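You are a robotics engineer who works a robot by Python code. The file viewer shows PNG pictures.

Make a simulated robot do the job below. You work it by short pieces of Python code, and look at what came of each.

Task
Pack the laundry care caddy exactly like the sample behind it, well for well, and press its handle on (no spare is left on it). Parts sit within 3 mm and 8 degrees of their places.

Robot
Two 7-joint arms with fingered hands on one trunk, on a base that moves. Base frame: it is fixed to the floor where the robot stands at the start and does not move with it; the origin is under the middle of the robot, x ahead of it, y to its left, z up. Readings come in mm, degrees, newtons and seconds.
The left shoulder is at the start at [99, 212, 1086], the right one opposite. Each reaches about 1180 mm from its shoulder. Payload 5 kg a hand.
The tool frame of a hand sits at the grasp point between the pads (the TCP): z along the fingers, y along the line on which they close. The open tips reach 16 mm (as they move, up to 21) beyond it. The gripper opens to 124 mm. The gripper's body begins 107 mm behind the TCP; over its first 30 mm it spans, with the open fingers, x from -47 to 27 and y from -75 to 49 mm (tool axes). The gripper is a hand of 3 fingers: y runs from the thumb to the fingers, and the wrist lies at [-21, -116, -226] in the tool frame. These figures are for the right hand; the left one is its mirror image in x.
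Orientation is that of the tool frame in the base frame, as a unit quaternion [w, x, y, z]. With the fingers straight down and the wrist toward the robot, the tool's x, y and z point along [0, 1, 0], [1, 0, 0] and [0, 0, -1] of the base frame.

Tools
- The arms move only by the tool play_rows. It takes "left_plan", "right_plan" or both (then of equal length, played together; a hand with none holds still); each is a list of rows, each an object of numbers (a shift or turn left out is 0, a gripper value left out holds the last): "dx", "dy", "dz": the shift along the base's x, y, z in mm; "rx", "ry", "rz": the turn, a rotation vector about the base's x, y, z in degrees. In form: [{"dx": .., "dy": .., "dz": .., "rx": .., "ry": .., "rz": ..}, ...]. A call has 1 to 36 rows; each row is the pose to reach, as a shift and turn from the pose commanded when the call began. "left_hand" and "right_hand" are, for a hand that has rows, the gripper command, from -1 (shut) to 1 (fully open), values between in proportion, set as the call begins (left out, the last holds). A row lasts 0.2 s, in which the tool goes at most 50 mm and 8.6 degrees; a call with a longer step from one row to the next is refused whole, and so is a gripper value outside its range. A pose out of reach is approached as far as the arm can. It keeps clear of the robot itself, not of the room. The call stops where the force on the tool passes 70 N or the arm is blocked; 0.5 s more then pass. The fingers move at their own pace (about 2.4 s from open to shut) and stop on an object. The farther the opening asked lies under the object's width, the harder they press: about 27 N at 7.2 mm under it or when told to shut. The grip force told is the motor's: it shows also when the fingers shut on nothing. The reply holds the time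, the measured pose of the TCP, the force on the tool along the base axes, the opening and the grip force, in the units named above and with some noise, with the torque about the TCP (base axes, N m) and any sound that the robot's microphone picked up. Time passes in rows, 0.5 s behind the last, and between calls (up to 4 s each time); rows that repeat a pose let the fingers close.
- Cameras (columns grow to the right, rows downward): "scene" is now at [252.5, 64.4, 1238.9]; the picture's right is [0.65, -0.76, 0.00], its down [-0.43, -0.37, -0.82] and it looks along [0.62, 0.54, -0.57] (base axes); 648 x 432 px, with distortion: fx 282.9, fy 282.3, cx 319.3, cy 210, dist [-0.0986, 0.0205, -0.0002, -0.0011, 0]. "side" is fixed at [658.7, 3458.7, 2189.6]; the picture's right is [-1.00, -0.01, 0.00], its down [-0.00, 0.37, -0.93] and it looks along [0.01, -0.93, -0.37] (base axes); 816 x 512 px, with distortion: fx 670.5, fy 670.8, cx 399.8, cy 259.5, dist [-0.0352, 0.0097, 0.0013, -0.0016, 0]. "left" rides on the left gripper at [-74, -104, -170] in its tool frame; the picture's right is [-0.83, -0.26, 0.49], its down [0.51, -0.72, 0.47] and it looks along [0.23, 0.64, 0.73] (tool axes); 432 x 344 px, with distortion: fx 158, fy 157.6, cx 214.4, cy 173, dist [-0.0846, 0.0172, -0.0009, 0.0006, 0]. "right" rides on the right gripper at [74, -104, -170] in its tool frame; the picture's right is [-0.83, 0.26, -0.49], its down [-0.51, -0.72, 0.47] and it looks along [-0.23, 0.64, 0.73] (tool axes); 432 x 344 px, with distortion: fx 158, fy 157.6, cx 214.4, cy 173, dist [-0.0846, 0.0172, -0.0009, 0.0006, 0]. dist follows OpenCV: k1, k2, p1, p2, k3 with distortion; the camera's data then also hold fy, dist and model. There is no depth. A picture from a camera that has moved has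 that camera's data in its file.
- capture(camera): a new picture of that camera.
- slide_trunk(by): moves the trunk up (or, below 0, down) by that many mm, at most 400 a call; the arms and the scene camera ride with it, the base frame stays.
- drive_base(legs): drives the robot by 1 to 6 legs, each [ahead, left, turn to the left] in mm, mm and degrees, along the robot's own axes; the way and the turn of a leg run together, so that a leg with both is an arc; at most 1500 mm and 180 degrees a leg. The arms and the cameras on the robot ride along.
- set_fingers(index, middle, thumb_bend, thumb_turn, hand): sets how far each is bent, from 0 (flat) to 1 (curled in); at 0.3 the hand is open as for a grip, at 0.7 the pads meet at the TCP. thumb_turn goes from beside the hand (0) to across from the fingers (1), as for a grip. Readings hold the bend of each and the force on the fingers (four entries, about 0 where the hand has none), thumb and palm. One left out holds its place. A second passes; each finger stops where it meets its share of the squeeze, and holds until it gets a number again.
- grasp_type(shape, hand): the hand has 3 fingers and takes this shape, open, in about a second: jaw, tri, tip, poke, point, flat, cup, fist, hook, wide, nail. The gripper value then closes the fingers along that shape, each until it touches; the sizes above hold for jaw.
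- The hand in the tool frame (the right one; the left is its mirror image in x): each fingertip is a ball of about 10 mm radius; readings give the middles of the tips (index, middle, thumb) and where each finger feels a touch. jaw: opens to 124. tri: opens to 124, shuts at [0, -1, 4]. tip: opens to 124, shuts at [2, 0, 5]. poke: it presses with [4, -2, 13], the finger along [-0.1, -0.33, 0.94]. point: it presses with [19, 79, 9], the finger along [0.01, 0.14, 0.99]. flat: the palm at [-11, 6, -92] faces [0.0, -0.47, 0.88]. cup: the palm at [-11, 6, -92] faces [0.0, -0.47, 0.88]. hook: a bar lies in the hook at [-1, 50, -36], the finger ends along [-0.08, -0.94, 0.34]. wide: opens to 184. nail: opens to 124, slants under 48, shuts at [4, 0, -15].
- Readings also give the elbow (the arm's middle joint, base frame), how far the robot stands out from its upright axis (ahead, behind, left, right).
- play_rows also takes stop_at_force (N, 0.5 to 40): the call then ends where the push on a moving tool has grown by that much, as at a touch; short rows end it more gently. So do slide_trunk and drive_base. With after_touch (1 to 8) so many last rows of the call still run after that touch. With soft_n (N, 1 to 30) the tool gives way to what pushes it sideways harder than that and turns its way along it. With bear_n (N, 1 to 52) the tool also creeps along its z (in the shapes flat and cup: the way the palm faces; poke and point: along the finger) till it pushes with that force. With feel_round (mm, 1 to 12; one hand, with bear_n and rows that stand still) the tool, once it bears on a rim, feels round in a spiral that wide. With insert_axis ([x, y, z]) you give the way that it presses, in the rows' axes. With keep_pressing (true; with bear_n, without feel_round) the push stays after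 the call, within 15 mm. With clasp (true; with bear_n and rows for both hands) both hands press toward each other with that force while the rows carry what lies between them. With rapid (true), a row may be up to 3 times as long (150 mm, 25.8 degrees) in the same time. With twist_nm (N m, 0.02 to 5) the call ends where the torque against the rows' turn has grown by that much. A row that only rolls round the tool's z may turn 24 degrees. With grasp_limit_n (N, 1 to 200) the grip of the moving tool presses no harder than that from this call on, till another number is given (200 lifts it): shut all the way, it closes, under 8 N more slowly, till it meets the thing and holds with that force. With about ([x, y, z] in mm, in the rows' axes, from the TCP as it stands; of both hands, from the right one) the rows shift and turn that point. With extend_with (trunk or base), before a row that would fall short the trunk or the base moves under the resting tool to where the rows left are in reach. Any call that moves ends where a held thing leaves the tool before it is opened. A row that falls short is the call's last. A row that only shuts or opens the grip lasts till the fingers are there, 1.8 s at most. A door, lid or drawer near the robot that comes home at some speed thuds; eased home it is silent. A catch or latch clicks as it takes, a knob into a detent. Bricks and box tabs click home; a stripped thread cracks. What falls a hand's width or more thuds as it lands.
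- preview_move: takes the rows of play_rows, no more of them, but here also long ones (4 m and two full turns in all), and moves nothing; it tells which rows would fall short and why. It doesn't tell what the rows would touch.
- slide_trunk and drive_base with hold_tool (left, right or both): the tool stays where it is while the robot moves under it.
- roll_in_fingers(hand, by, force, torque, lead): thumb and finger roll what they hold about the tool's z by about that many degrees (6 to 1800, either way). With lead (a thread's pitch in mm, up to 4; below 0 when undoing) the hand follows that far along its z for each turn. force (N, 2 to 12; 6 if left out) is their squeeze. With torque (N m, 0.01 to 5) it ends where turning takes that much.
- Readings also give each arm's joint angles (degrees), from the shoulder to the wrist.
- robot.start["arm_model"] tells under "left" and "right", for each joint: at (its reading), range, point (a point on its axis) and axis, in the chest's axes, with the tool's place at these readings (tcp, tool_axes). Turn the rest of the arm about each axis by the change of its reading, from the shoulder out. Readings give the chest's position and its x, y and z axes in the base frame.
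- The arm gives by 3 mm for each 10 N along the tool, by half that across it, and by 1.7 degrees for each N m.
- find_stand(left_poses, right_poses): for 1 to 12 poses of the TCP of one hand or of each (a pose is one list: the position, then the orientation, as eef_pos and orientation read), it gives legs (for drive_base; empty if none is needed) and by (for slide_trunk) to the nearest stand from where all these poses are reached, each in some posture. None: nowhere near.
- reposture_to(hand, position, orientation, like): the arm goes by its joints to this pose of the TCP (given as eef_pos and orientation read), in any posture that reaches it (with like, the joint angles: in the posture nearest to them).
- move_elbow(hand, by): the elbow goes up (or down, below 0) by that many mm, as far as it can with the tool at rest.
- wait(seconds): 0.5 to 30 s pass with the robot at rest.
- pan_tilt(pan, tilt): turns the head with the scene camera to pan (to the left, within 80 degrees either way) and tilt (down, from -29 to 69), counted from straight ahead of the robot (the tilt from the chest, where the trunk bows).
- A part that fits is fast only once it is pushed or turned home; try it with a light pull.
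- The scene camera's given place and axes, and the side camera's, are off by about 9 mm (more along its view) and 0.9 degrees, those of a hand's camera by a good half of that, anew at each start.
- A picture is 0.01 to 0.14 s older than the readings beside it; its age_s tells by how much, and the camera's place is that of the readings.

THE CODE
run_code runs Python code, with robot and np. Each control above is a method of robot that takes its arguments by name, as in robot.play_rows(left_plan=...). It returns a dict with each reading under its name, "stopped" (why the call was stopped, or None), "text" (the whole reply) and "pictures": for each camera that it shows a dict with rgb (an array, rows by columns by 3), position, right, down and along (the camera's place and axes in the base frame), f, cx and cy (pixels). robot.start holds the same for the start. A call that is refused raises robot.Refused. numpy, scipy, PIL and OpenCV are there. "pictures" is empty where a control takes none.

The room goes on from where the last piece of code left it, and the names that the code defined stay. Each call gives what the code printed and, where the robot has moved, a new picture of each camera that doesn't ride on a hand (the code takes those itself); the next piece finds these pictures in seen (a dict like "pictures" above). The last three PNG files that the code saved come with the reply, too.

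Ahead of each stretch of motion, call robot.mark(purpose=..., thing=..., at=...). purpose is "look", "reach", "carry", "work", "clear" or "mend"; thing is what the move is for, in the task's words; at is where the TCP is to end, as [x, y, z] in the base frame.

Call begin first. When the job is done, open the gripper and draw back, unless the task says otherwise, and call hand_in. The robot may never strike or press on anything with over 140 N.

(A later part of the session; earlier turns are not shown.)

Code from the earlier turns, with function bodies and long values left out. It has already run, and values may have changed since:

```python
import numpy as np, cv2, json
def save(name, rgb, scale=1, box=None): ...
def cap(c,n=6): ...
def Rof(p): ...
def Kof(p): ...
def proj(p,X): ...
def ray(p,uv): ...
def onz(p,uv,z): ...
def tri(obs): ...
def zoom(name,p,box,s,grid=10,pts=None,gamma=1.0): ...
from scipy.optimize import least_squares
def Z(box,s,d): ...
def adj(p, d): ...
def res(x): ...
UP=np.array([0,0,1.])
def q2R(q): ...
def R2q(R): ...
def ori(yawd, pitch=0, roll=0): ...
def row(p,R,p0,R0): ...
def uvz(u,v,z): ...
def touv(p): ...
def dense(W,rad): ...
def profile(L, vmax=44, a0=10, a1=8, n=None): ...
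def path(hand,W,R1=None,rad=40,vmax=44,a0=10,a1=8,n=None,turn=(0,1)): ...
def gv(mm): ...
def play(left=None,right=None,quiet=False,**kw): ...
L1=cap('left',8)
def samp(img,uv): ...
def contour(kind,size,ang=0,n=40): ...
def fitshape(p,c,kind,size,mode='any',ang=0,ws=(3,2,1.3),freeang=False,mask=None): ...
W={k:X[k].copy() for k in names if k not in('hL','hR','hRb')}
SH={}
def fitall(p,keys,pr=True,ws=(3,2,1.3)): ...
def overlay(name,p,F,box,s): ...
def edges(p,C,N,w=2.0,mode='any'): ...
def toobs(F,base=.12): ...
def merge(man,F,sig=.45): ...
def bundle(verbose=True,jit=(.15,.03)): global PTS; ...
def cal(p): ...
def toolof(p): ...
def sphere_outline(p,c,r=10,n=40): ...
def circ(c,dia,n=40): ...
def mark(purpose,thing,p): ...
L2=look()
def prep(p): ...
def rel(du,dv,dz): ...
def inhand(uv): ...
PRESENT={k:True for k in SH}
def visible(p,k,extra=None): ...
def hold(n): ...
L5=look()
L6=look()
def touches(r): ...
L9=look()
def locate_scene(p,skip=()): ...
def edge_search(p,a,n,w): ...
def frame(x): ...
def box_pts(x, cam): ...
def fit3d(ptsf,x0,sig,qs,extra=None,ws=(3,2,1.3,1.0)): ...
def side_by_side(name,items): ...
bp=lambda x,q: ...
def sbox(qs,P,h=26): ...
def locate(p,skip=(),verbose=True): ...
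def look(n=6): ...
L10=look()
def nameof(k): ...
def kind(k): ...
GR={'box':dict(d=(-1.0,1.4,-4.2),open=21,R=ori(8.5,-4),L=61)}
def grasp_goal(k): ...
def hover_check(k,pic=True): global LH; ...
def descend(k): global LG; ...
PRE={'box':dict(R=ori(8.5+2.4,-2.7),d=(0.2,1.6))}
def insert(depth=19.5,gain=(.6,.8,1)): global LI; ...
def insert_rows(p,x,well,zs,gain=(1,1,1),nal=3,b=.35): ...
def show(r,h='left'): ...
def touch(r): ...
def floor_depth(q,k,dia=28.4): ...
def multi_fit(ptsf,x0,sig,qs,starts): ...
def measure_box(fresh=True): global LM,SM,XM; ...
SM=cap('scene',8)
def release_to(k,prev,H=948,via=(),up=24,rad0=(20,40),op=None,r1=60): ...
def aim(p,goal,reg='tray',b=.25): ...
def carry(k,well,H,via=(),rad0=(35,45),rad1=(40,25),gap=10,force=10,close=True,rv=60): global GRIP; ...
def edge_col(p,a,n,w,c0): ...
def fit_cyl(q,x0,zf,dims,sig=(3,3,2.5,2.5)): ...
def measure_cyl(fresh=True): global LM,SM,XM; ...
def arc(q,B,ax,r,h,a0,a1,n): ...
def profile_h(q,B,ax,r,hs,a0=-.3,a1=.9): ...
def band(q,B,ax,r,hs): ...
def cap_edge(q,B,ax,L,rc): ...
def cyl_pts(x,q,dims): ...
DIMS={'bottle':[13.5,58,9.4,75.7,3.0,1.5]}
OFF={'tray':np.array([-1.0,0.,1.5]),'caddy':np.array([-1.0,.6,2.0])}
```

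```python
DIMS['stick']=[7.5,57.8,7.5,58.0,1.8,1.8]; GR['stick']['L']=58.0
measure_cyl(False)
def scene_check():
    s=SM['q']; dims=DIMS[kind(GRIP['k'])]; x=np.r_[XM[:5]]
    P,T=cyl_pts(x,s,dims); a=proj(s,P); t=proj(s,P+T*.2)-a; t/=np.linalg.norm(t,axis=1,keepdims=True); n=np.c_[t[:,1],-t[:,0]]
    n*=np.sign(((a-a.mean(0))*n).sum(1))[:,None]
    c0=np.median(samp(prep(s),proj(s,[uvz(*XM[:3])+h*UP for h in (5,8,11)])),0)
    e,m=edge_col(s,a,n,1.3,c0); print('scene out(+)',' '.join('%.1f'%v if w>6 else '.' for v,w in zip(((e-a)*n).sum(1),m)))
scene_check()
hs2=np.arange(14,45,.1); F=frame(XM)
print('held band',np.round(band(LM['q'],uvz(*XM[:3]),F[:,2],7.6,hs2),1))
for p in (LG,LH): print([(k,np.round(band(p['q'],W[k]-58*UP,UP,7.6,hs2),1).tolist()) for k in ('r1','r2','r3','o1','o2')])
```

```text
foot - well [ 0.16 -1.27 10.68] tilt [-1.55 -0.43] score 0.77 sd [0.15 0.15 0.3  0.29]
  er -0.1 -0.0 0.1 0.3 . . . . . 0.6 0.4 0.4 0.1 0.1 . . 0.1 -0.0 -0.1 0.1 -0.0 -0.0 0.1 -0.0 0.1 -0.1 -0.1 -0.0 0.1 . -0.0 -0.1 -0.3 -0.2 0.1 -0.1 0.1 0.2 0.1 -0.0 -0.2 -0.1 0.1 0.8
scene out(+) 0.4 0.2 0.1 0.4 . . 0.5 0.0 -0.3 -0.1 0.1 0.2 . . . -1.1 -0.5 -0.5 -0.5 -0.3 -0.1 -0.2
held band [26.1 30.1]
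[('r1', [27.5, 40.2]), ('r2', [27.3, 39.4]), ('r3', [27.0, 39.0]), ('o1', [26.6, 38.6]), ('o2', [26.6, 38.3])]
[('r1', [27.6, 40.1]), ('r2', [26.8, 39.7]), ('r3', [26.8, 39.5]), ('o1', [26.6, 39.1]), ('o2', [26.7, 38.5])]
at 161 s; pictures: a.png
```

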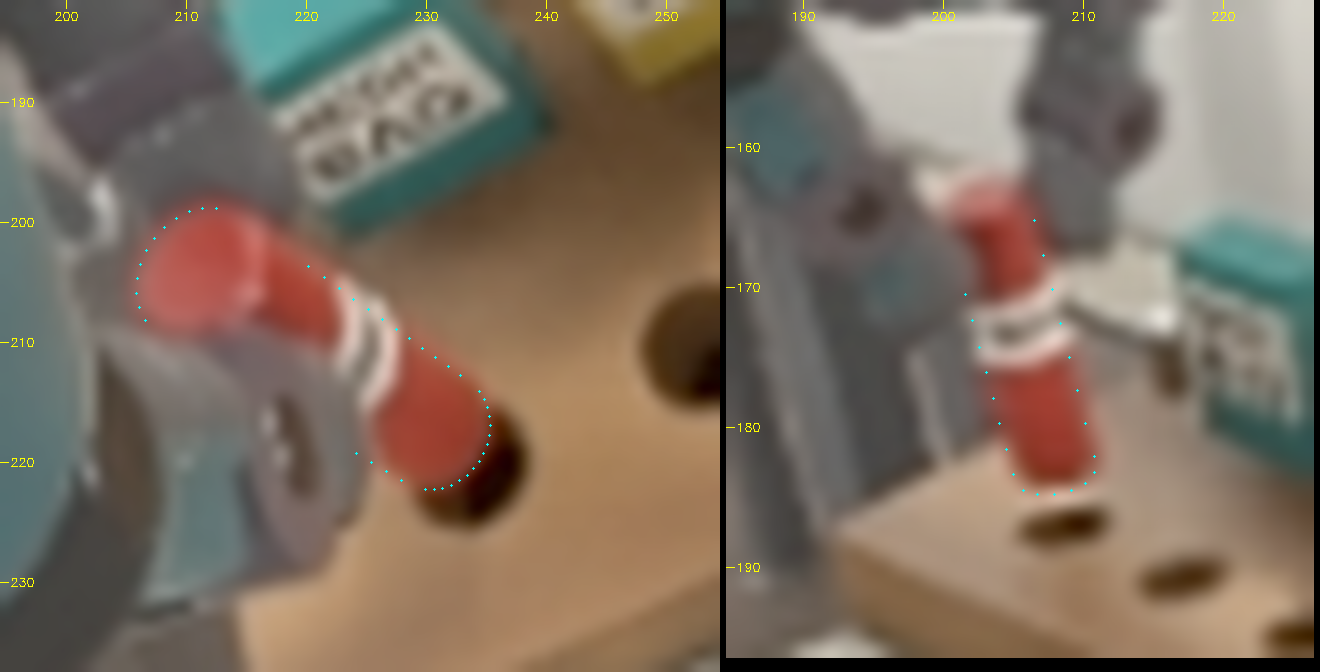

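```python
DIMS['stick']=[7.5,57.3,7.5,57.4,1.8,1.8]; GR['stick']['L']=57.4
measure_cyl(False)
OFF['caddy']=np.array([-1.2,.3,2.4]); OFF['tray']=np.array([-1.9,.6,1.7]); ROFF=np.array([.05,-.3,-.05])
GR['stick']['d']=(.5,1.0,-5.2); PRE['stick']=dict(R=ori(8.5,-3.8),d=(0.7,1.2))
if insert(18.0,gain=(.7,.7,0)):
    release_to('k1','S1',H=946,via=[(622,400)]); hover_check('k1',False)
    if descend('k1'):
        carry('k1','S2',972,rad0=(24,30),rad1=(110,42)); measure_cyl(); scene_check()
```

```text
foot - well [-0.18 -1.48 11.28] tilt [-1.79 -0.04] score 0.75 sd [0.15 0.15 0.3  0.3 ]
  er -0.1 -0.0 0.1 0.3 . . . . . 0.6 0.5 0.4 0.1 0.2 . . 0.1 0.0 -0.1 0.1 -0.0 -0.0 -0.0 -0.0 0.1 -0.1 -0.1 -0.0 0.1 . 0.1 -0.1 -0.3 -0.2 0.1 -0.1 0.1 0.2 0.1 -0.0 -0.1 -0.1 0.1 0.8
t 162.8 stop None F [-0.2, 0.1, 0.8] open 12.8 grip 9.6 ff [8.7, 0.0, 0.1, 0.1, 8.8, 0.0] elbow [-18.9, 651.4, 1235.6]
   touch [[-1.4, 7.5, 5.0], [-2.1, -9.3, 4.0]] tips [-2.8, 14.0, 4.9] [-0.7, -16.8, 3.7]
located 6 tcp [635.27 629.98 901.31] vs cmd [-0.66  0.83  3.07] rot [-0.12 -0.22 -0.  ] d [-0.83  0.47  0.46  0.04  0.04  0.07]
top now 906.62 on tray 906.46
t 168.2 stop None F [0.1, 0.4, -0.1] open 23.1 grip 0.1 ff [0.1, 0.0, 0.0, 0.1, 0.0, 0.1] elbow [330.6, 612.6, 959.7]
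located 10 tcp [615.43 133.2  924.59] vs cmd [-2.21 -1.53  1.03] rot [-0.15 -0.19  0.04] d [ 0.63  0.19 -0.27  0.06  0.13  0.  ]
goal [615.7 135.3 901.3] lateral err [-0.31 -2.13]
t 169.8 stop None F [0.3, 0.6, -0.1] open 23.1 grip 0.0 ff [0.0, 0.0, 0.0, 0.0, 0.0, 0.0] elbow [318.6, 616.2, 950.6]
located 10 tcp [615.18 134.81 900.48] vs cmd [-2.53 -0.45  0.75] rot [-0.18 -0.31 -0.22] d [-0.01  1.03 -0.98 -0.2  -0.02 -0.07]
grasp err [-0.56 -0.52 -0.78]
t 174.8 stop None F [0.7, 0.9, -0.6] open 10.0 grip 10.4 ff [8.4, 0.0, 0.0, 0.0, 8.2, 0.1] elbow [-30.8, 658.7, 1205.7]
   touch [[-1.5, 7.9, 4.9], [1.1, -8.6, 4.1]] tips [-3.6, 13.0, 5.0] [0.5, -16.4, 3.2]
located 5 tcp [634.48 594.83 927.63] vs cmd [-1.58  0.53  1.8 ] rot [-0.18 -0.31 -0.06] d [-2.23 -0.    1.19  0.01  0.13  0.04]
foot - well [-1.45  0.49  9.4 ] tilt [-2.93  0.58] score 0.55 sd [0.21 0.19 0.37 0.4 ]
  er 0.2 0.4 0.5 0.5 . . . . . 0.2 -0.1 -0.2 0.3 0.3 . . 0.0 . . 0.4 -0.2 0.0 0.1 0.1 0.2 -0.1 -0.1 -0.1 -0.1 -0.2 -0.0 . . . . 0.1 -0.0 0.1 -0.7 . 0.3 -0.1 -0.1 .
scene out(+) 0.1 0.0 0.2 0.7 -1.0 -1.0 0.4 . -0.4 -0.6 -0.7 -0.5 -0.4 . . . -0.5 -0.4 -0.4 -0.3 -0.3 -0.1
at 175 s; pictures: scene, side, b.png, a.png
```

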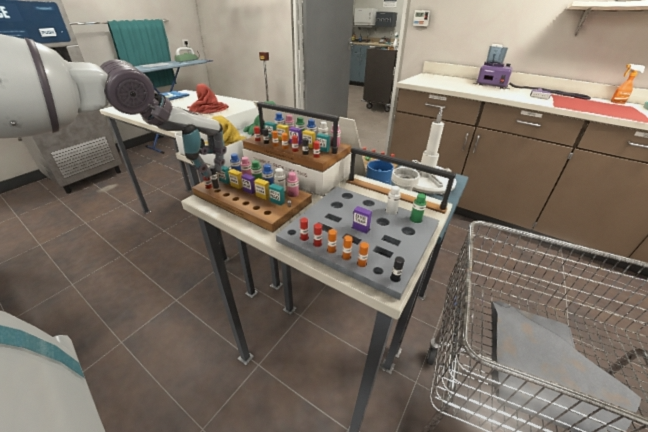

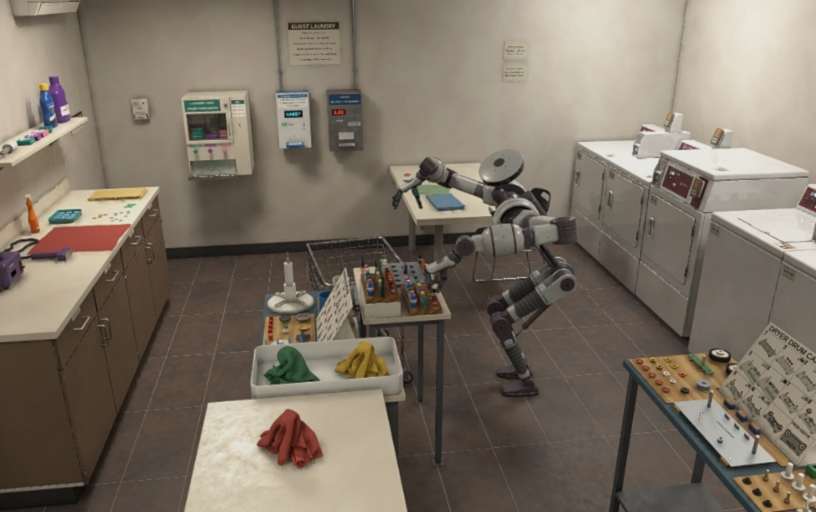

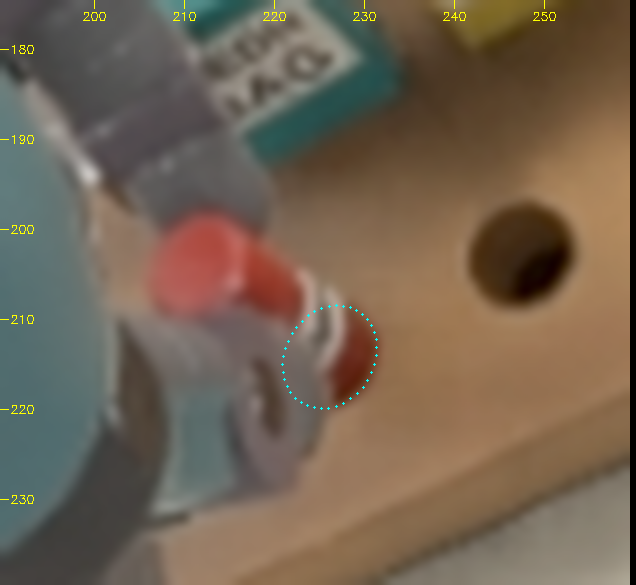

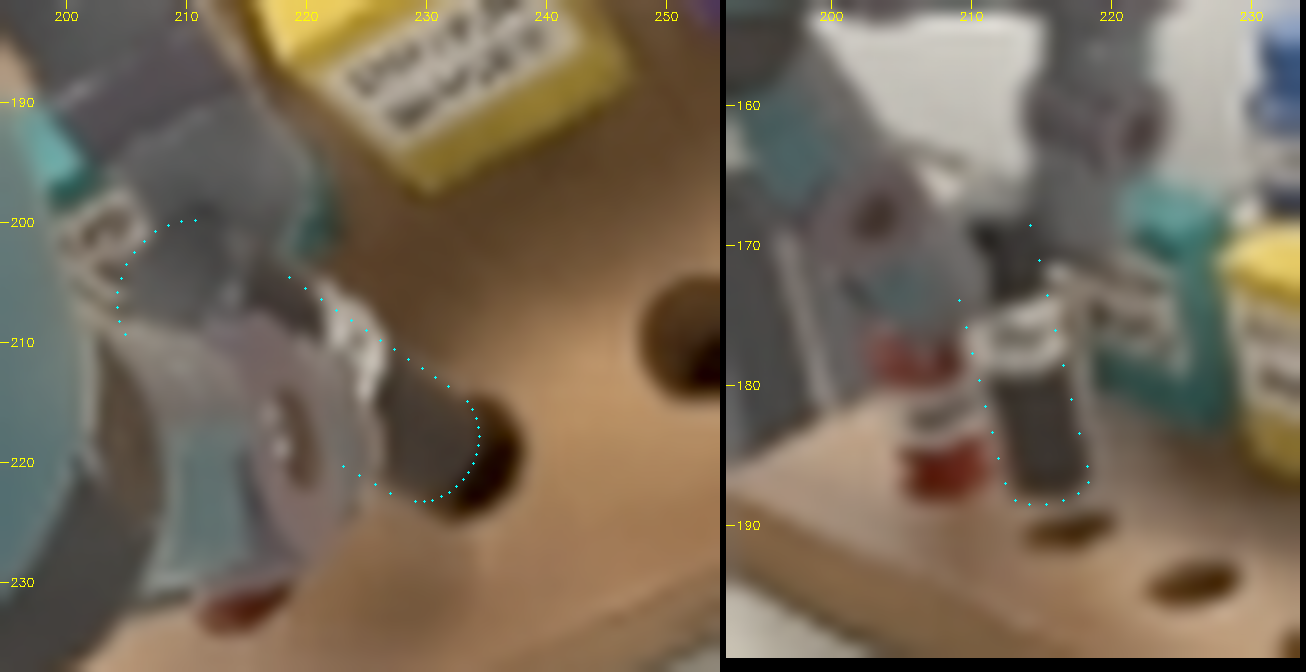

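```python
def stick_pts(x,q):
    rb,L,rho=7.5,57.4,1.8; F=frame(np.r_[x[:5],0]); B=uvz(*x[:3]); ax=F[:,2]
    d=q['position']-B; dh=d-(d@ax)*ax; D=np.linalg.norm(dh); e1=dh/D; e2=np.cross(ax,e1); P=[];T=[];C=[]
    rad=lambda a: np.cos(a)*e1+np.sin(a)*e2
    a0=np.arccos(rb/D); left=q['cam']=='left'
    def torus(Cc,a):
        c=Cc+(rb-rho)*rad(a); v=q['position']-c; n=(v@ax)*rad(a)-(v@rad(a))*ax; n/=np.linalg.norm(n); return c+rho*n
    for s,hh in (((1,[4,7,10,13,16,19,22,43,46]),(-1,[3,5.5,8])) if left else ((1,[4,8,12,16,20,23]),(-1,[4,8,12,16,20,23]))):
        for h in hh: P.append(B+rb*rad(s*a0)+h*ax); T.append(ax); C.append(0)
    for a in np.linspace(-1.15,1.25,12 if left else 5): P.append(torus(B+rho*ax,a)); T.append(np.cross(ax,rad(a))); C.append(0)
    if left:
        for a in np.linspace(1.9,4.3,10): P.append(torus(B+(L-rho)*ax,a)); T.append(np.cross(ax,rad(a))); C.append(1)
    return np.array(P),np.array(T),np.array(C)
def joint_stick():
    global XM
    qs=[LM['q'],SM['q']]; x=np.r_[XM[:5],0,0]; x0=x.copy(); x0[3:5]=0; B=uvz(*XM[:3]); ax=frame(XM)[:,2]
    cols=[]
    for q in qs:
        c0=np.median(samp(prep(q),proj(q,np.concatenate([arc(q,B,ax,7.5,h,-.3,.6,4)[0] for h in (7,11,15,19)]))),0)
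        ct=np.median(samp(prep(q),proj(q,circ(B+57.4*ax,7))),0); cols.append((c0,ct))
    for w in (1.5,1.2,1.0,1.0):
        E=[]
        for q,(c0,ct) in zip(qs,cols):
            P,T,C=stick_pts(x,q); a=proj(q,P); t=proj(q,P+T*.2)-a; t/=np.linalg.norm(t,axis=1,keepdims=True); n=np.c_[t[:,1],-t[:,0]]
            cen=proj(q,uvz(*x[:3])+frame(np.r_[x[:5],0])[:,2]*(28 if q['cam']=='left' else 14)); n*=np.sign(((a-cen)*n).sum(1))[:,None]
            e,m=edge_col(q,a,n,w,c0)
            if C.any(): e[C==1],m[C==1]=edge_col(q,a[C==1],n[C==1],w,ct)
            E.append((e,n,np.clip(m/14,0,1)))
        def parts(y): return [(((proj(q,stick_pts(y,q)[0])-e)*n).sum(1)+y[5+i]) for i,(q,(e,n,wt)) in enumerate(zip(qs,E))]
        res=lambda y: np.r_[np.concatenate([r*E[i][2]/(.25,.3)[i] for i,r in enumerate(parts(y))]),(y-x0)/np.array([3,3,.4,3,3,.15,.2])]
        so=least_squares(res,x,loss='soft_l1'); x=so.x
    print('joint: foot - well',np.round(x[:3]-touv(W[GRIP['well']]),2),'tilt',np.round(x[3:5],2),'bias',np.round(x[5:],2))
    for r_,(e,n,wt) in zip(parts(x),E): print('  er',' '.join('%.1f'%v if w>.4 else '.' for v,w in zip(r_,wt)))
    XM=np.r_[x[:5],0,57.4]; q,s=qs
    side_by_side('a.png',[(q,(195,186,250,232),13,proj(q,stick_pts(x,q)[0])),(s,sbox(s,uvz(*XM[:3])+18*UP,20),16,proj(s,stick_pts(x,s)[0]))])
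measure_cyl(True); joint_stick()
```

```text
located 5 tcp [634.47 594.83 927.67] vs cmd [-1.58  0.53  1.83] rot [-0.18 -0.31 -0.06] d [-2.24 -0.01  1.17  0.    0.13  0.04]
foot - well [-1.52  0.52  9.43] tilt [-2.93  0.69] score 0.59 sd [0.22 0.2  0.37 0.41]
  er 0.1 0.3 0.5 0.4 . . . . . 0.2 -0.1 -0.2 0.3 0.3 . . 0.2 -0.9 . 0.5 -0.1 0.1 0.2 0.2 0.1 -0.1 -0.2 -0.1 -0.2 -0.3 -0.1 0.9 . . . 0.1 0.0 0.0 -0.9 . 0.3 -0.1 -0.0 .
joint: foot - well [-1.25  0.38  9.32] tilt [-2.7   0.99] bias [-0.07 -0.2 ]
  er 0.2 0.5 0.6 0.7 0.2 . . -0.0 -0.4 0.1 0.2 -0.1 -0.2 . 0.3 -0.2 0.0 0.0 0.0 -0.3 -0.1 -0.2 -0.1 . . . . 0.2 0.2 -0.1 -0.0 -0.0 . -0.2
  er -0.2 -0.3 -0.0 -0.2 -0.3 -0.5 0.1 0.2 0.4 0.0 0.2 0.0 0.2 0.2 0.2 0.2 -0.0
at 175 s; pictures: a.png
```

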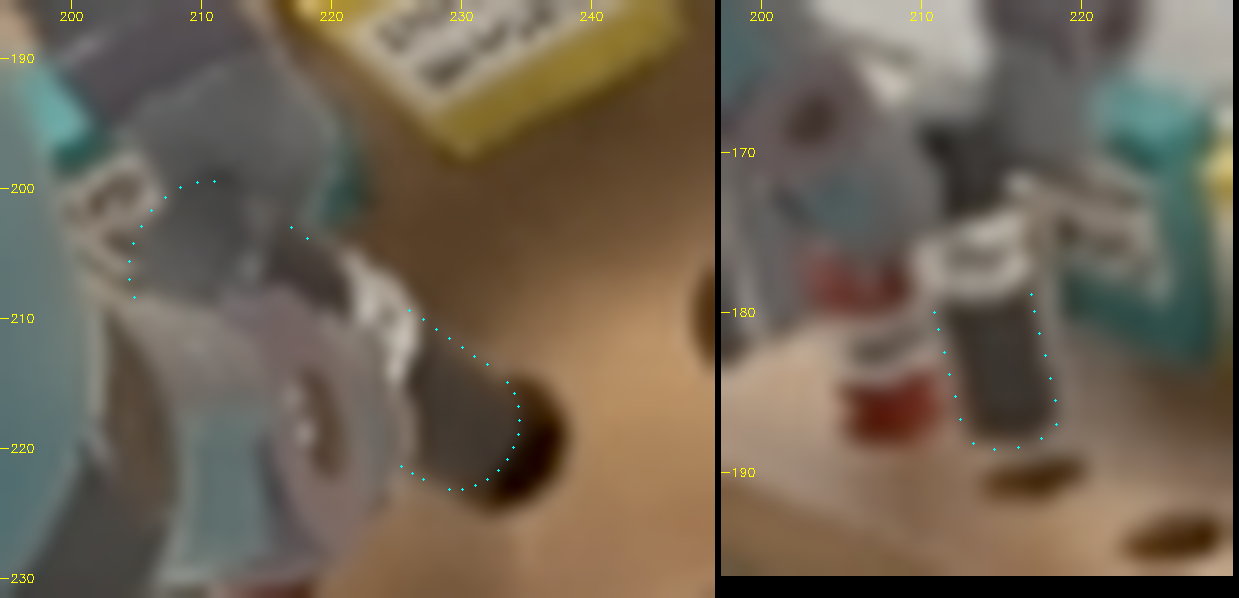

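```python
GR['stick']['d']=(.5,1.4,-5.2); OFF['tray']=np.array([-2.1,.2,1.3]); OFF['caddy']=np.array([-1.1,.5,2.4])
if insert(18.0,gain=(.7,.7,0)):
    release_to('o1','S2',H=946,via=[(624,400)]); hover_check('o1',False)
    if descend('o1'):
        carry('o1','S3',972,rad0=(24,30),rad1=(110,42)); measure_cyl(); joint_stick()
```

```text
t 177.1 stop None F [-1.3, 0.0, 2.1] open 11.9 grip 10.3 ff [8.7, 0.1, 0.1, 0.0, 8.6, 0.0] elbow [-27.3, 657.1, 1204.6]
   touch [[-1.8, 8.1, 5.2], [-0.6, -7.6, 3.1]] tips [-3.6, 13.0, 5.0] [-0.9, -15.1, 2.9]
located 5 tcp [634.98 592.36 900.64] vs cmd [-1.39  0.12  2.48] rot [-0.11  0.04  0.02] d [-0.56  0.29  1.14  0.01  0.04  0.01]
top now 906.62 on tray 906.46
t 181.5 stop None F [1.3, 0.7, 0.7] open 21.6 grip 0.0 ff [0.1, 0.0, 0.0, 0.0, 0.0, 0.1] elbow [195.7, 678.8, 1039.4]
located 10 tcp [616.21 234.05 926.11] vs cmd [-1.66 -0.74  2.16] rot [ 0.17 -0.2   0.01] d [-0.13 -0.03  0.18  0.05  0.05 -0.01]
goal [615.8 235.  901.2] lateral err [ 0.44 -0.94]
t 183.1 stop None F [0.8, -0.5, -0.5] open 21.6 grip 0.0 ff [0.0, 0.1, 0.1, 0.0, 0.1, 0.0] elbow [186.8, 680.2, 1039.8]
located 9 tcp [616.21 235.17 901.28] vs cmd [-1.54  0.14  1.54] rot [ 0.23 -0.26 -0.06] d [-0.22  0.85 -0.08  0.01  0.04 -0.02]
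grasp err [0.45 0.17 0.03]
t 187.5 stop None F [-0.1, 0.1, -0.2] open 13.7 grip 9.8 ff [7.9, 0.1, 0.0, 0.1, 8.1, 0.0] elbow [-23.9, 659.6, 1205.4]
   touch [[-1.9, 6.2, 5.2], [-0.9, -8.8, 3.9]] tips [-2.9, 13.6, 4.5] [0.1, -16.7, 3.4]
located 4 tcp [634.62 558.41 927.69] vs cmd [-1.23 -0.47  1.03] rot [-0.24 -0.19 -0.02] d [-0.96  0.23  1.01  0.    0.07 -0.01]
foot - well [-0.69 -2.55  8.63] tilt [-3.61  1.25] score 0.71 sd [0.16 0.18 0.34 0.3 ]
  er -0.3 -0.3 -0.4 -0.5 . . . . . 0.8 0.8 -0.7 0.4 0.2 -0.0 . -0.2 -0.2 -0.1 -0.1 -0.1 -0.0 -0.0 -0.0 -0.1 -0.1 0.0 0.2 0.3 0.6 0.4 0.0 -0.4 0.0 0.0 0.0 0.0 0.4 0.2 -0.1 -0.3 -0.2 -0.1 0.2
joint: foot - well [-0.17 -2.34  8.76] tilt [-2.71  0.18] bias [0.24 0.1 ]
  er 0.0 0.0 -0.1 -0.2 -0.3 . . -0.3 -0.2 0.4 0.2 1.1 -0.3 -0.3 -0.2 -0.2 -0.1 -0.1 -0.2 0.1 0.2 0.6 0.6 0.1 -0.1 0.1 0.1 0.0 0.2 0.2 -0.2 -0.5 -0.4 -0.1
  er -0.0 -0.2 -0.3 -0.2 -0.1 -0.1 0.0 0.0 0.0 0.1 -0.1 -0.1 0.6 -0.5 0.4 0.1 0.5
at 188 s; pictures: scene, side, b.png, a.png
```

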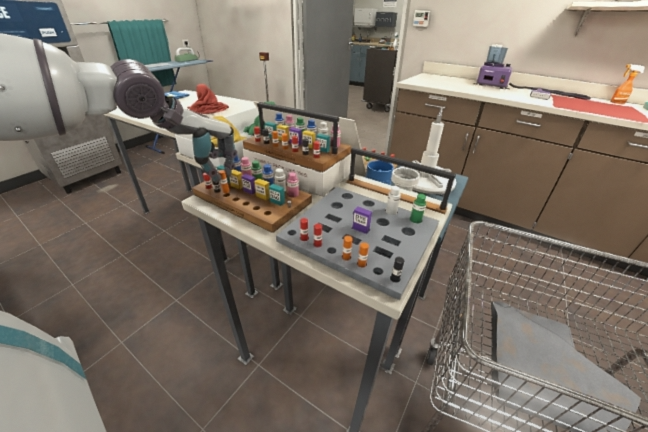

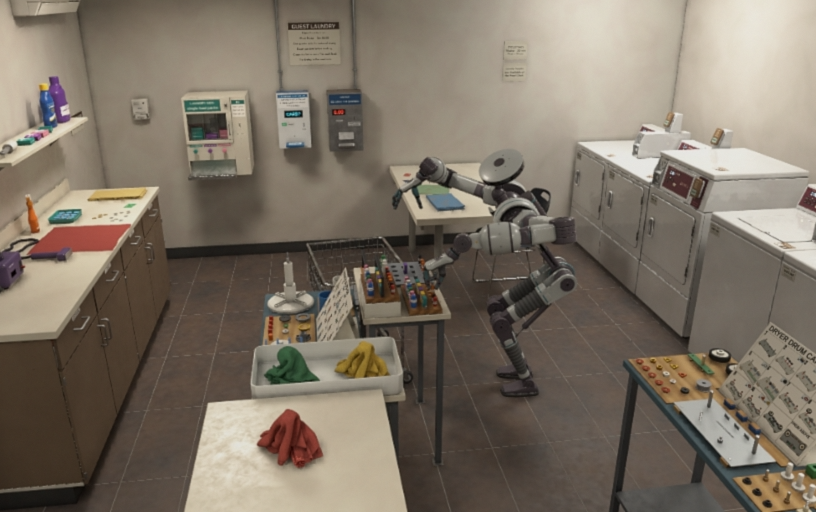

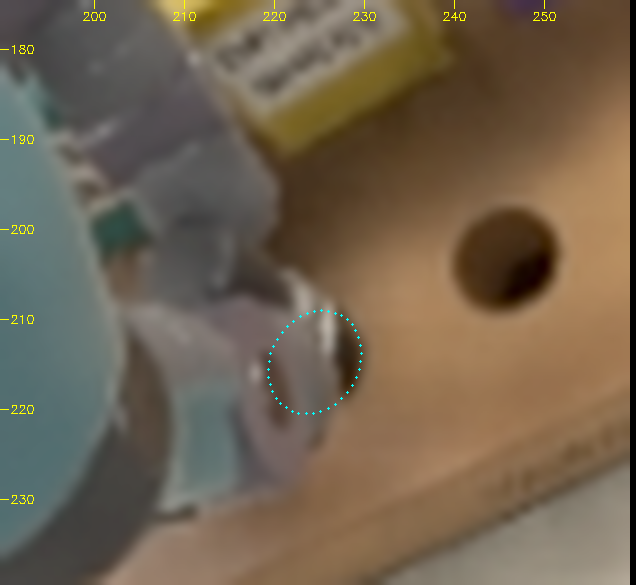

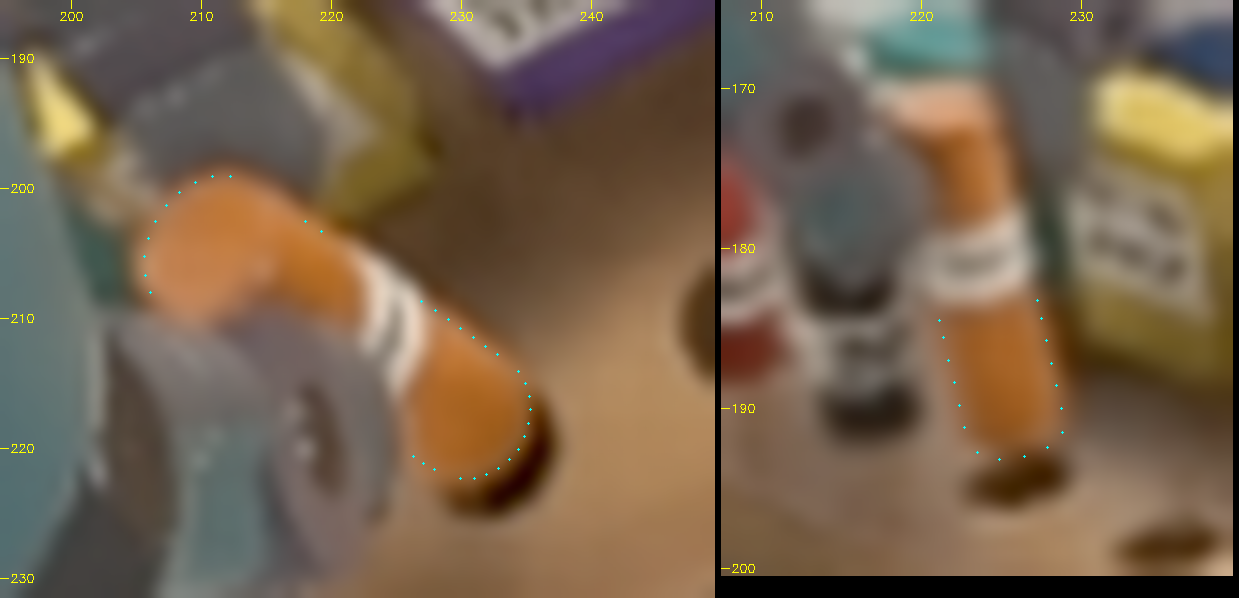

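```python
KEEP=[L1,L2,L5,L6,L9,L10,LH,LG,LM]
def add_feature(name,c,shape,pics):
    W[name]=np.array(c,float); SH[name]=shape; PRESENT[name]=True; cs=[]
    for p in pics:
        if visible(p['q'],name):
            f=fitshape(p['q'],W[name],*shape,ws=(2.5,1.5,1.2))
            if f['good']>.85: cs.append(f['c']); sz=f['size']
    if cs: W[name]=np.mean(cs,0); print(name,len(cs),np.round(touv(W[name]),1),np.round(touv(W[name]-c)[:2],1),np.round(sz,1),np.round(np.std(cs,0)[:2],1))
    else: del W[name],SH[name],PRESENT[name]
for w in ('X3','X4','X5'): add_feature('in'+w,W[w]+(908.7-866.8)*UP,('r',[15.5,33.5],'first'),[LM])
for k in ('yF','yB','pF','tF','tB'):
    c=W[k].copy(); c[2]=858.8; add_feature('Xpk'+k,c,('r',[18.,36.],'dark'),[LH,LG,LM])
for k in ('bluF','bluB','pinF','pinB','whiF','greF'):
    c=W[k].copy(); c[2]=858.8; add_feature('Bpk'+k,c,('c',[29.],'dark'),[LH,LG,LM])
GR['stick']['d']=(.5,.3,-5.2); OFF['tray']=np.array([-1.7,.2,1.5]); PRE['stick']=dict(R=ori(8.5,-3.8),d=(0.7,1.0))
ok=insert(18.0,gain=(.7,.7,0)); KEEP.append(LI)
```

```text
inX3 1 [682.1 522.4 908.7] [-0.2 -0.7] [16.  34.5] [0. 0.]
inX4 1 [682.1 476.  908.7] [-0.1 -0. ] [15.9 34.4] [0. 0.]
inX5 1 [682.4 429.6 908.7] [0.2 0.6] [16.  33.5] [0. 0.]
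XpkyF 1 [668.4 286.2 858.8] [ 0.9 -1.1] [19.2 37.2] [0. 0.]
XpkyB 1 [711.  286.  858.8] [ 1.3 -1.3] [19.  37.3] [0. 0.]
XpktF 2 [668.5 147.2 858.8] [ 1.1 -0.1] [19.  37.1] [0.1 0. ]
XpktB 2 [711.  147.1 858.8] [ 1.4 -0. ] [18.8 37. ] [0.1 0. ]
BpkbluF 1 [761.6 306.2 858.8] [ 1.9 -0.7] [29.5] [0. 0.]
BpkbluB 1 [814.3 306.3 858.8] [ 2.6 -0.6] [29.2] [0. 0.]
BpkpinF 1 [761.5 245.6 858.8] [ 2.  -1.4] [29.6] [0. 0.]
BpkpinB 1 [814.2 245.6 858.8] [ 2.8 -1.3] [29.2] [0. 0.]
BpkwhiF 2 [761.9 187.4 858.8] [2.4 0.4] [29.1] [0.1 0. ]
BpkgreF 2 [761.7 127.  858.8] [ 1.9 -0.1] [29.1] [0.  0.1]
t 189.9 stop None F [0.6, -0.3, -0.4] open 13.7 grip 10.4 ff [8.2, 0.1, 0.0, 0.1, 8.1, 0.0] elbow [-22.0, 663.8, 1203.2]
   touch [[-2.2, 6.5, 4.8], [0.1, -8.7, 3.2]] tips [-2.9, 13.6, 4.5] [-1.2, -17.0, 2.1]
located 13 tcp [634.55 559.31 900.74] vs cmd [-1.26  0.45  1.67] rot [-0.08 -0.11 -0.04] d [-1.25  0.05  0.68 -0.01  0.1   0.04]
top now 905.91 on tray 906.45
at 190 s; pictures: scene, side, b.png
```

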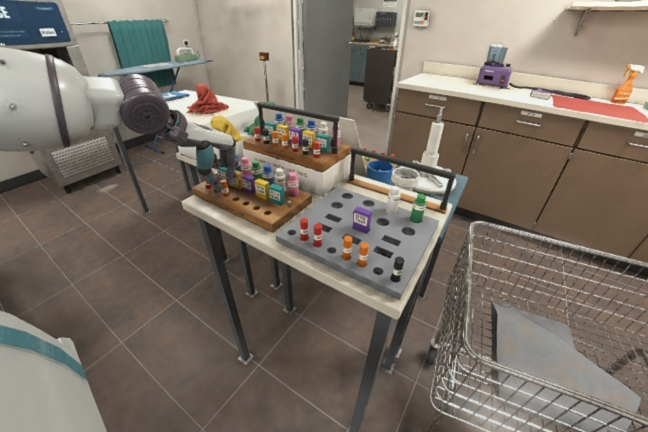

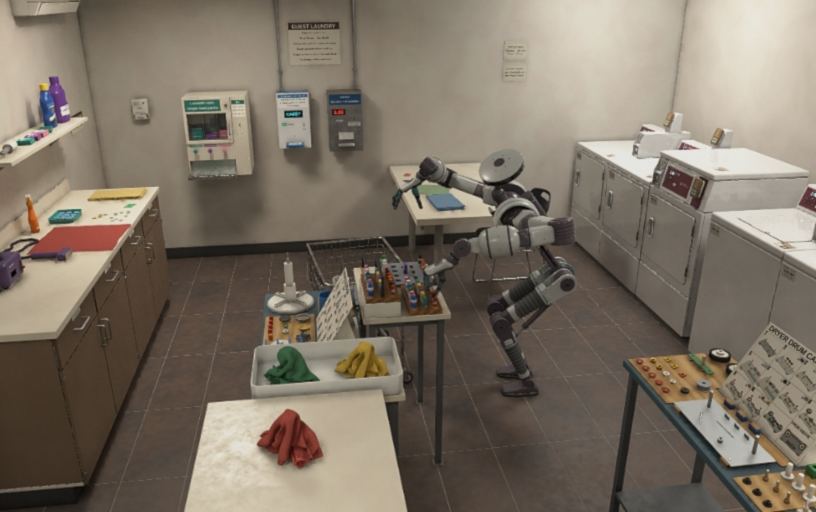

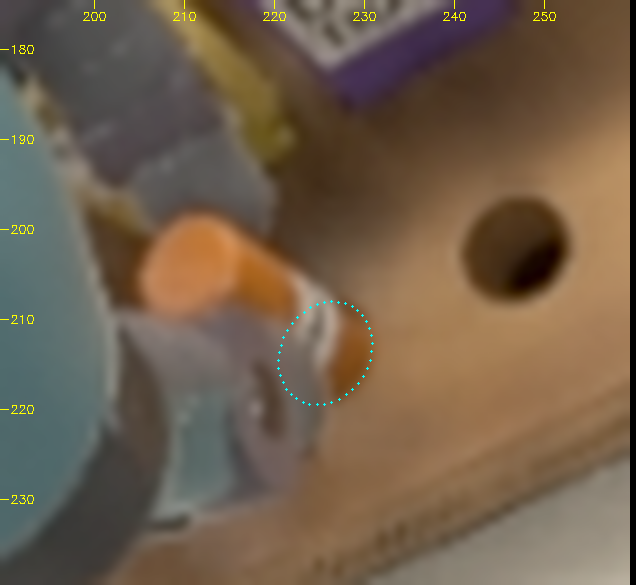

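```python
for k in ('yF','yB','pF','tF','tB'):
    c=W[k].copy(); c[2]=860.7; add_feature('Xpk'+k,c,('r',[19.,37.],'dark'),[LH,LG])
for k in ('bluF','bluB','pinF','pinB','whiF','greF'):
    c=W[k].copy(); c[2]=860.7; add_feature('Bpk'+k,c,('c',[29.2],'dark'),[LH,LG])
for k in list(SH):
    if k.startswith('Xpk') or k.startswith('Bpk'):
        n='pk'+k[3:]; W[n]=W.pop(k); SH[n]=SH.pop(k); PRESENT[n]=PRESENT.pop(k)
if ok:
    release_to('o2','S3',H=946,via=[(624,400)]); hover_check('o2',False)
    if descend('o2'):
        carry('o2','S4',972,rad0=(32,45),rad1=(110,42)); measure_cyl(); joint_stick(); KEEP+= [LH,LM]
```

```text
XpktF 2 [667.1 147.3 860.7] [-0.3  0.1] [18.8 36.9] [0.2 0. ]
XpktB 2 [709.2 147.2 860.7] [-0.4  0.1] [18.8 36.9] [0.1 0. ]
BpkwhiF 2 [759.6 187.1 860.7] [0.1 0.1] [28.9] [0.1 0. ]
BpkgreF 2 [759.4 127.3 860.7] [-0.4  0.3] [28.9] [0.2 0.1]
t 194.3 stop None F [-1.2, -0.4, 0.3] open 23.1 grip 0.2 ff [0.0, 0.0, 0.0, 0.0, 0.1, 0.1] elbow [245.1, 660.7, 1007.5]
located 12 tcp [615.72 200.75 924.68] vs cmd [-1.78  0.12  0.93] rot [ 0.21 -0.22  0.08] d [-1.67  1.74  0.01  0.03  0.13 -0.02]
goal [615.8 200.8 901.2] lateral err [-0.08 -0.08]
t 195.9 stop None F [-0.1, 0.8, 0.0] open 23.1 grip 0.0 ff [0.1, 0.1, 0.0, 0.0, 0.0, 0.0] elbow [234.2, 666.4, 1011.8]
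located 10 tcp [615.76 200.34 901.15] vs cmd [-1.75 -0.3   1.26] rot [ 0.15 -0.12  0.05] d [ 0.3   0.72 -0.74  0.06 -0.02  0.1 ]
grasp err [-0.03 -0.49 -0.1 ]
t 200.3 stop None F [0.5, -0.6, 0.7] open 12.9 grip 10.6 ff [8.2, 0.0, 0.1, 0.0, 7.8, 0.0] elbow [-19.2, 662.0, 1201.7]
   touch [[-1.3, 7.3, 4.2], [0.1, -7.9, 2.9]] tips [-3.6, 13.8, 5.4] [-1.4, -16.4, 3.0]
located 10 tcp [634.85 524.93 927.85] vs cmd [-1.06  1.22  1.35] rot [-0.   -0.14 -0.12] d [-0.58 -0.18  0.53 -0.02 -0.02  0.04]
foot - well [-0.59  0.69  8.95] tilt [-2.47  1.84] score 0.77 sd [0.17 0.16 0.32 0.32]
  er -0.1 -0.2 -0.2 -0.2 -0.2 . . . . . -0.5 -0.3 0.1 . . . -0.5 0.2 -0.0 -0.1 -0.2 -0.2 -0.1 0.1 0.1 -0.0 -0.0 0.1 0.1 0.1 0.2 0.3 0.3 0.3 0.2 -0.0 -0.0 -0.0 -0.1 -0.2 -0.2 -0.2 0.1 0.2
joint: foot - well [-0.95  0.4  10.15] tilt [-2.08  0.99] bias [0.07 0.01]
  er -0.0 -0.0 -0.1 -0.0 -0.1 . . -0.2 -0.2 0.2 0.9 . -0.4 0.1 -0.1 -0.2 -0.2 -0.0 -0.0 -0.0 0.1 0.1 0.2 0.4 0.3 0.3 0.1 -0.0 -0.0 -0.1 -0.3 -0.1 0.1 0.2
  er -0.1 -0.3 -0.1 0.1 -0.1 . 0.1 0.4 -0.4 -0.4 -0.3 -0.2 0.1 0.4 0.4 0.5 0.0
at 200 s; pictures: scene, side, a.png
```

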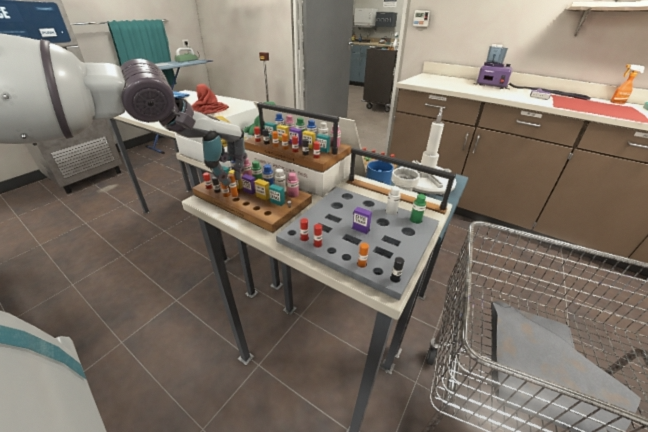

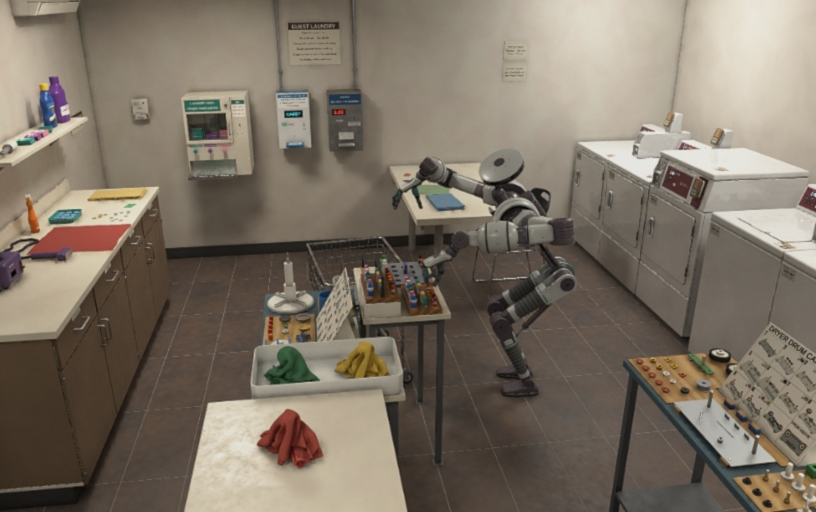

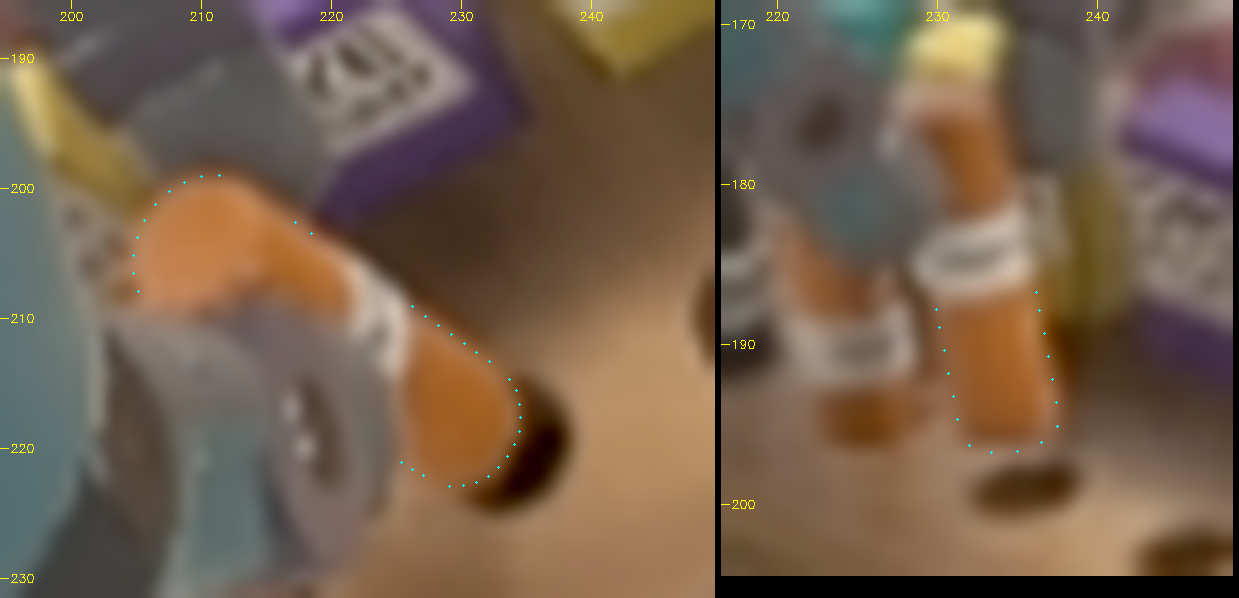

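```python
XM[0]-=.1; GRIP['top']+=1.0
GR['stick']['d']=(.5,.8,-5.2); OFF['caddy']=np.array([-1.2,.4,2.1])
if insert(18.0,gain=(.7,.7,0)):
    release_to('r2','S4',H=946); hover_check('r2',False)
    if descend('r2'):
        carry('r2','S5',950,rad0=(28,45),rad1=(70,20)); measure_cyl(); joint_stick(); KEEP+= [LH,LM]
```

```text
t 202.6 stop None F [0.6, 0.3, 1.6] open 12.9 grip 9.5 ff [8.7, 0.0, 0.0, 0.0, 8.2, 0.0] elbow [-13.1, 662.7, 1200.0]
   touch [[-0.7, 7.5, 5.1], [0.8, -7.8, 3.2]] tips [-3.6, 13.8, 5.4] [-1.4, -16.4, 3.0]
located 8 tcp [635.28 522.62 900.46] vs cmd [-1.16  0.07  2.55] rot [-0.17 -0.29  0.02] d [ 0.   -0.09  1.18  0.02 -0.    0.11]
top now 906.75 on tray 906.45
t 206.4 stop None F [0.0, -0.1, 0.4] open 20.3 grip 0.1 ff [0.1, 0.0, 0.0, 0.0, 0.1, 0.0] elbow [109.9, 690.0, 1112.2]
located 11 tcp [615.77 299.52 925.31] vs cmd [-1.54 -1.01  1.56] rot [ 0.06 -0.32  0.23] d [ 0.12  0.95  0.99 -0.03  0.17  0.06]
goal [615.6 300.7 901.3] lateral err [ 0.16 -1.21]
t 208.1 stop None F [0.5, 0.2, 0.0] open 20.3 grip 0.0 ff [0.0, 0.0, 0.1, 0.0, 0.1, 0.0] elbow [106.9, 690.0, 1114.1]
located 10 tcp [615.42 299.89 901.1 ] vs cmd [-1.85 -0.95  1.36] rot [ 0.   -0.29  0.21] d [-0.21  0.31  0.38 -0.04  0.08 -0.01]
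grasp err [-0.19 -0.85 -0.16]
t 211.6 stop None F [-0.4, 0.1, -0.3] open 11.9 grip 9.9 ff [9.2, 0.0, 0.0, 0.0, 9.3, 0.0] elbow [-9.6, 670.2, 1192.0]
   touch [[-0.7, 6.0, 5.2], [0.1, -8.1, 4.0]] tips [-2.7, 13.9, 5.3] [0.2, -17.3, 3.1]
located 9 tcp [635.09 489.68 929.71] vs cmd [-0.88  0.92  2.96] rot [-0.06 -0.38  0.05] d [-1.31  0.22 -0.49  0.    0.11 -0.09]
foot - well [ 0.23  0.27 10.86] tilt [-2.5   1.95] score 0.55 sd [0.17 0.19 0.36 0.31]
  er 0.8 -0.6 -0.5 -0.6 -0.6 . . . . 0.9 -0.6 -0.5 -0.1 0.5 . . -0.1 0.2 -0.1 -0.1 -0.0 -0.1 -0.1 -0.0 0.0 -0.1 0.0 0.1 0.1 0.0 0.9 0.5 0.1 0.1 0.2 0.1 0.0 0.1 -0.5 -0.3 -0.2 -0.7 0.6 0.0
joint: foot - well [ 1.03  0.39 11.06] tilt [-1.6   0.13] bias [0.27 0.02]
  er -0.2 -0.1 0.0 -0.2 -0.2 . . -0.1 -0.1 -0.0 0.3 . -0.1 -0.1 -0.3 -0.2 -0.2 -0.1 -0.2 0.0 0.1 0.1 1.0 0.8 0.2 0.2 0.2 -0.1 -0.0 . -0.4 -0.4 0.4 0.0
  er -0.4 -0.1 0.0 -0.2 -0.4 -0.4 0.0 -0.1 0.2 0.5 -0.5 -0.3 0.3 0.6 0.6 0.5 -0.3
at 212 s; pictures: scene, side, b.png, a.png
```

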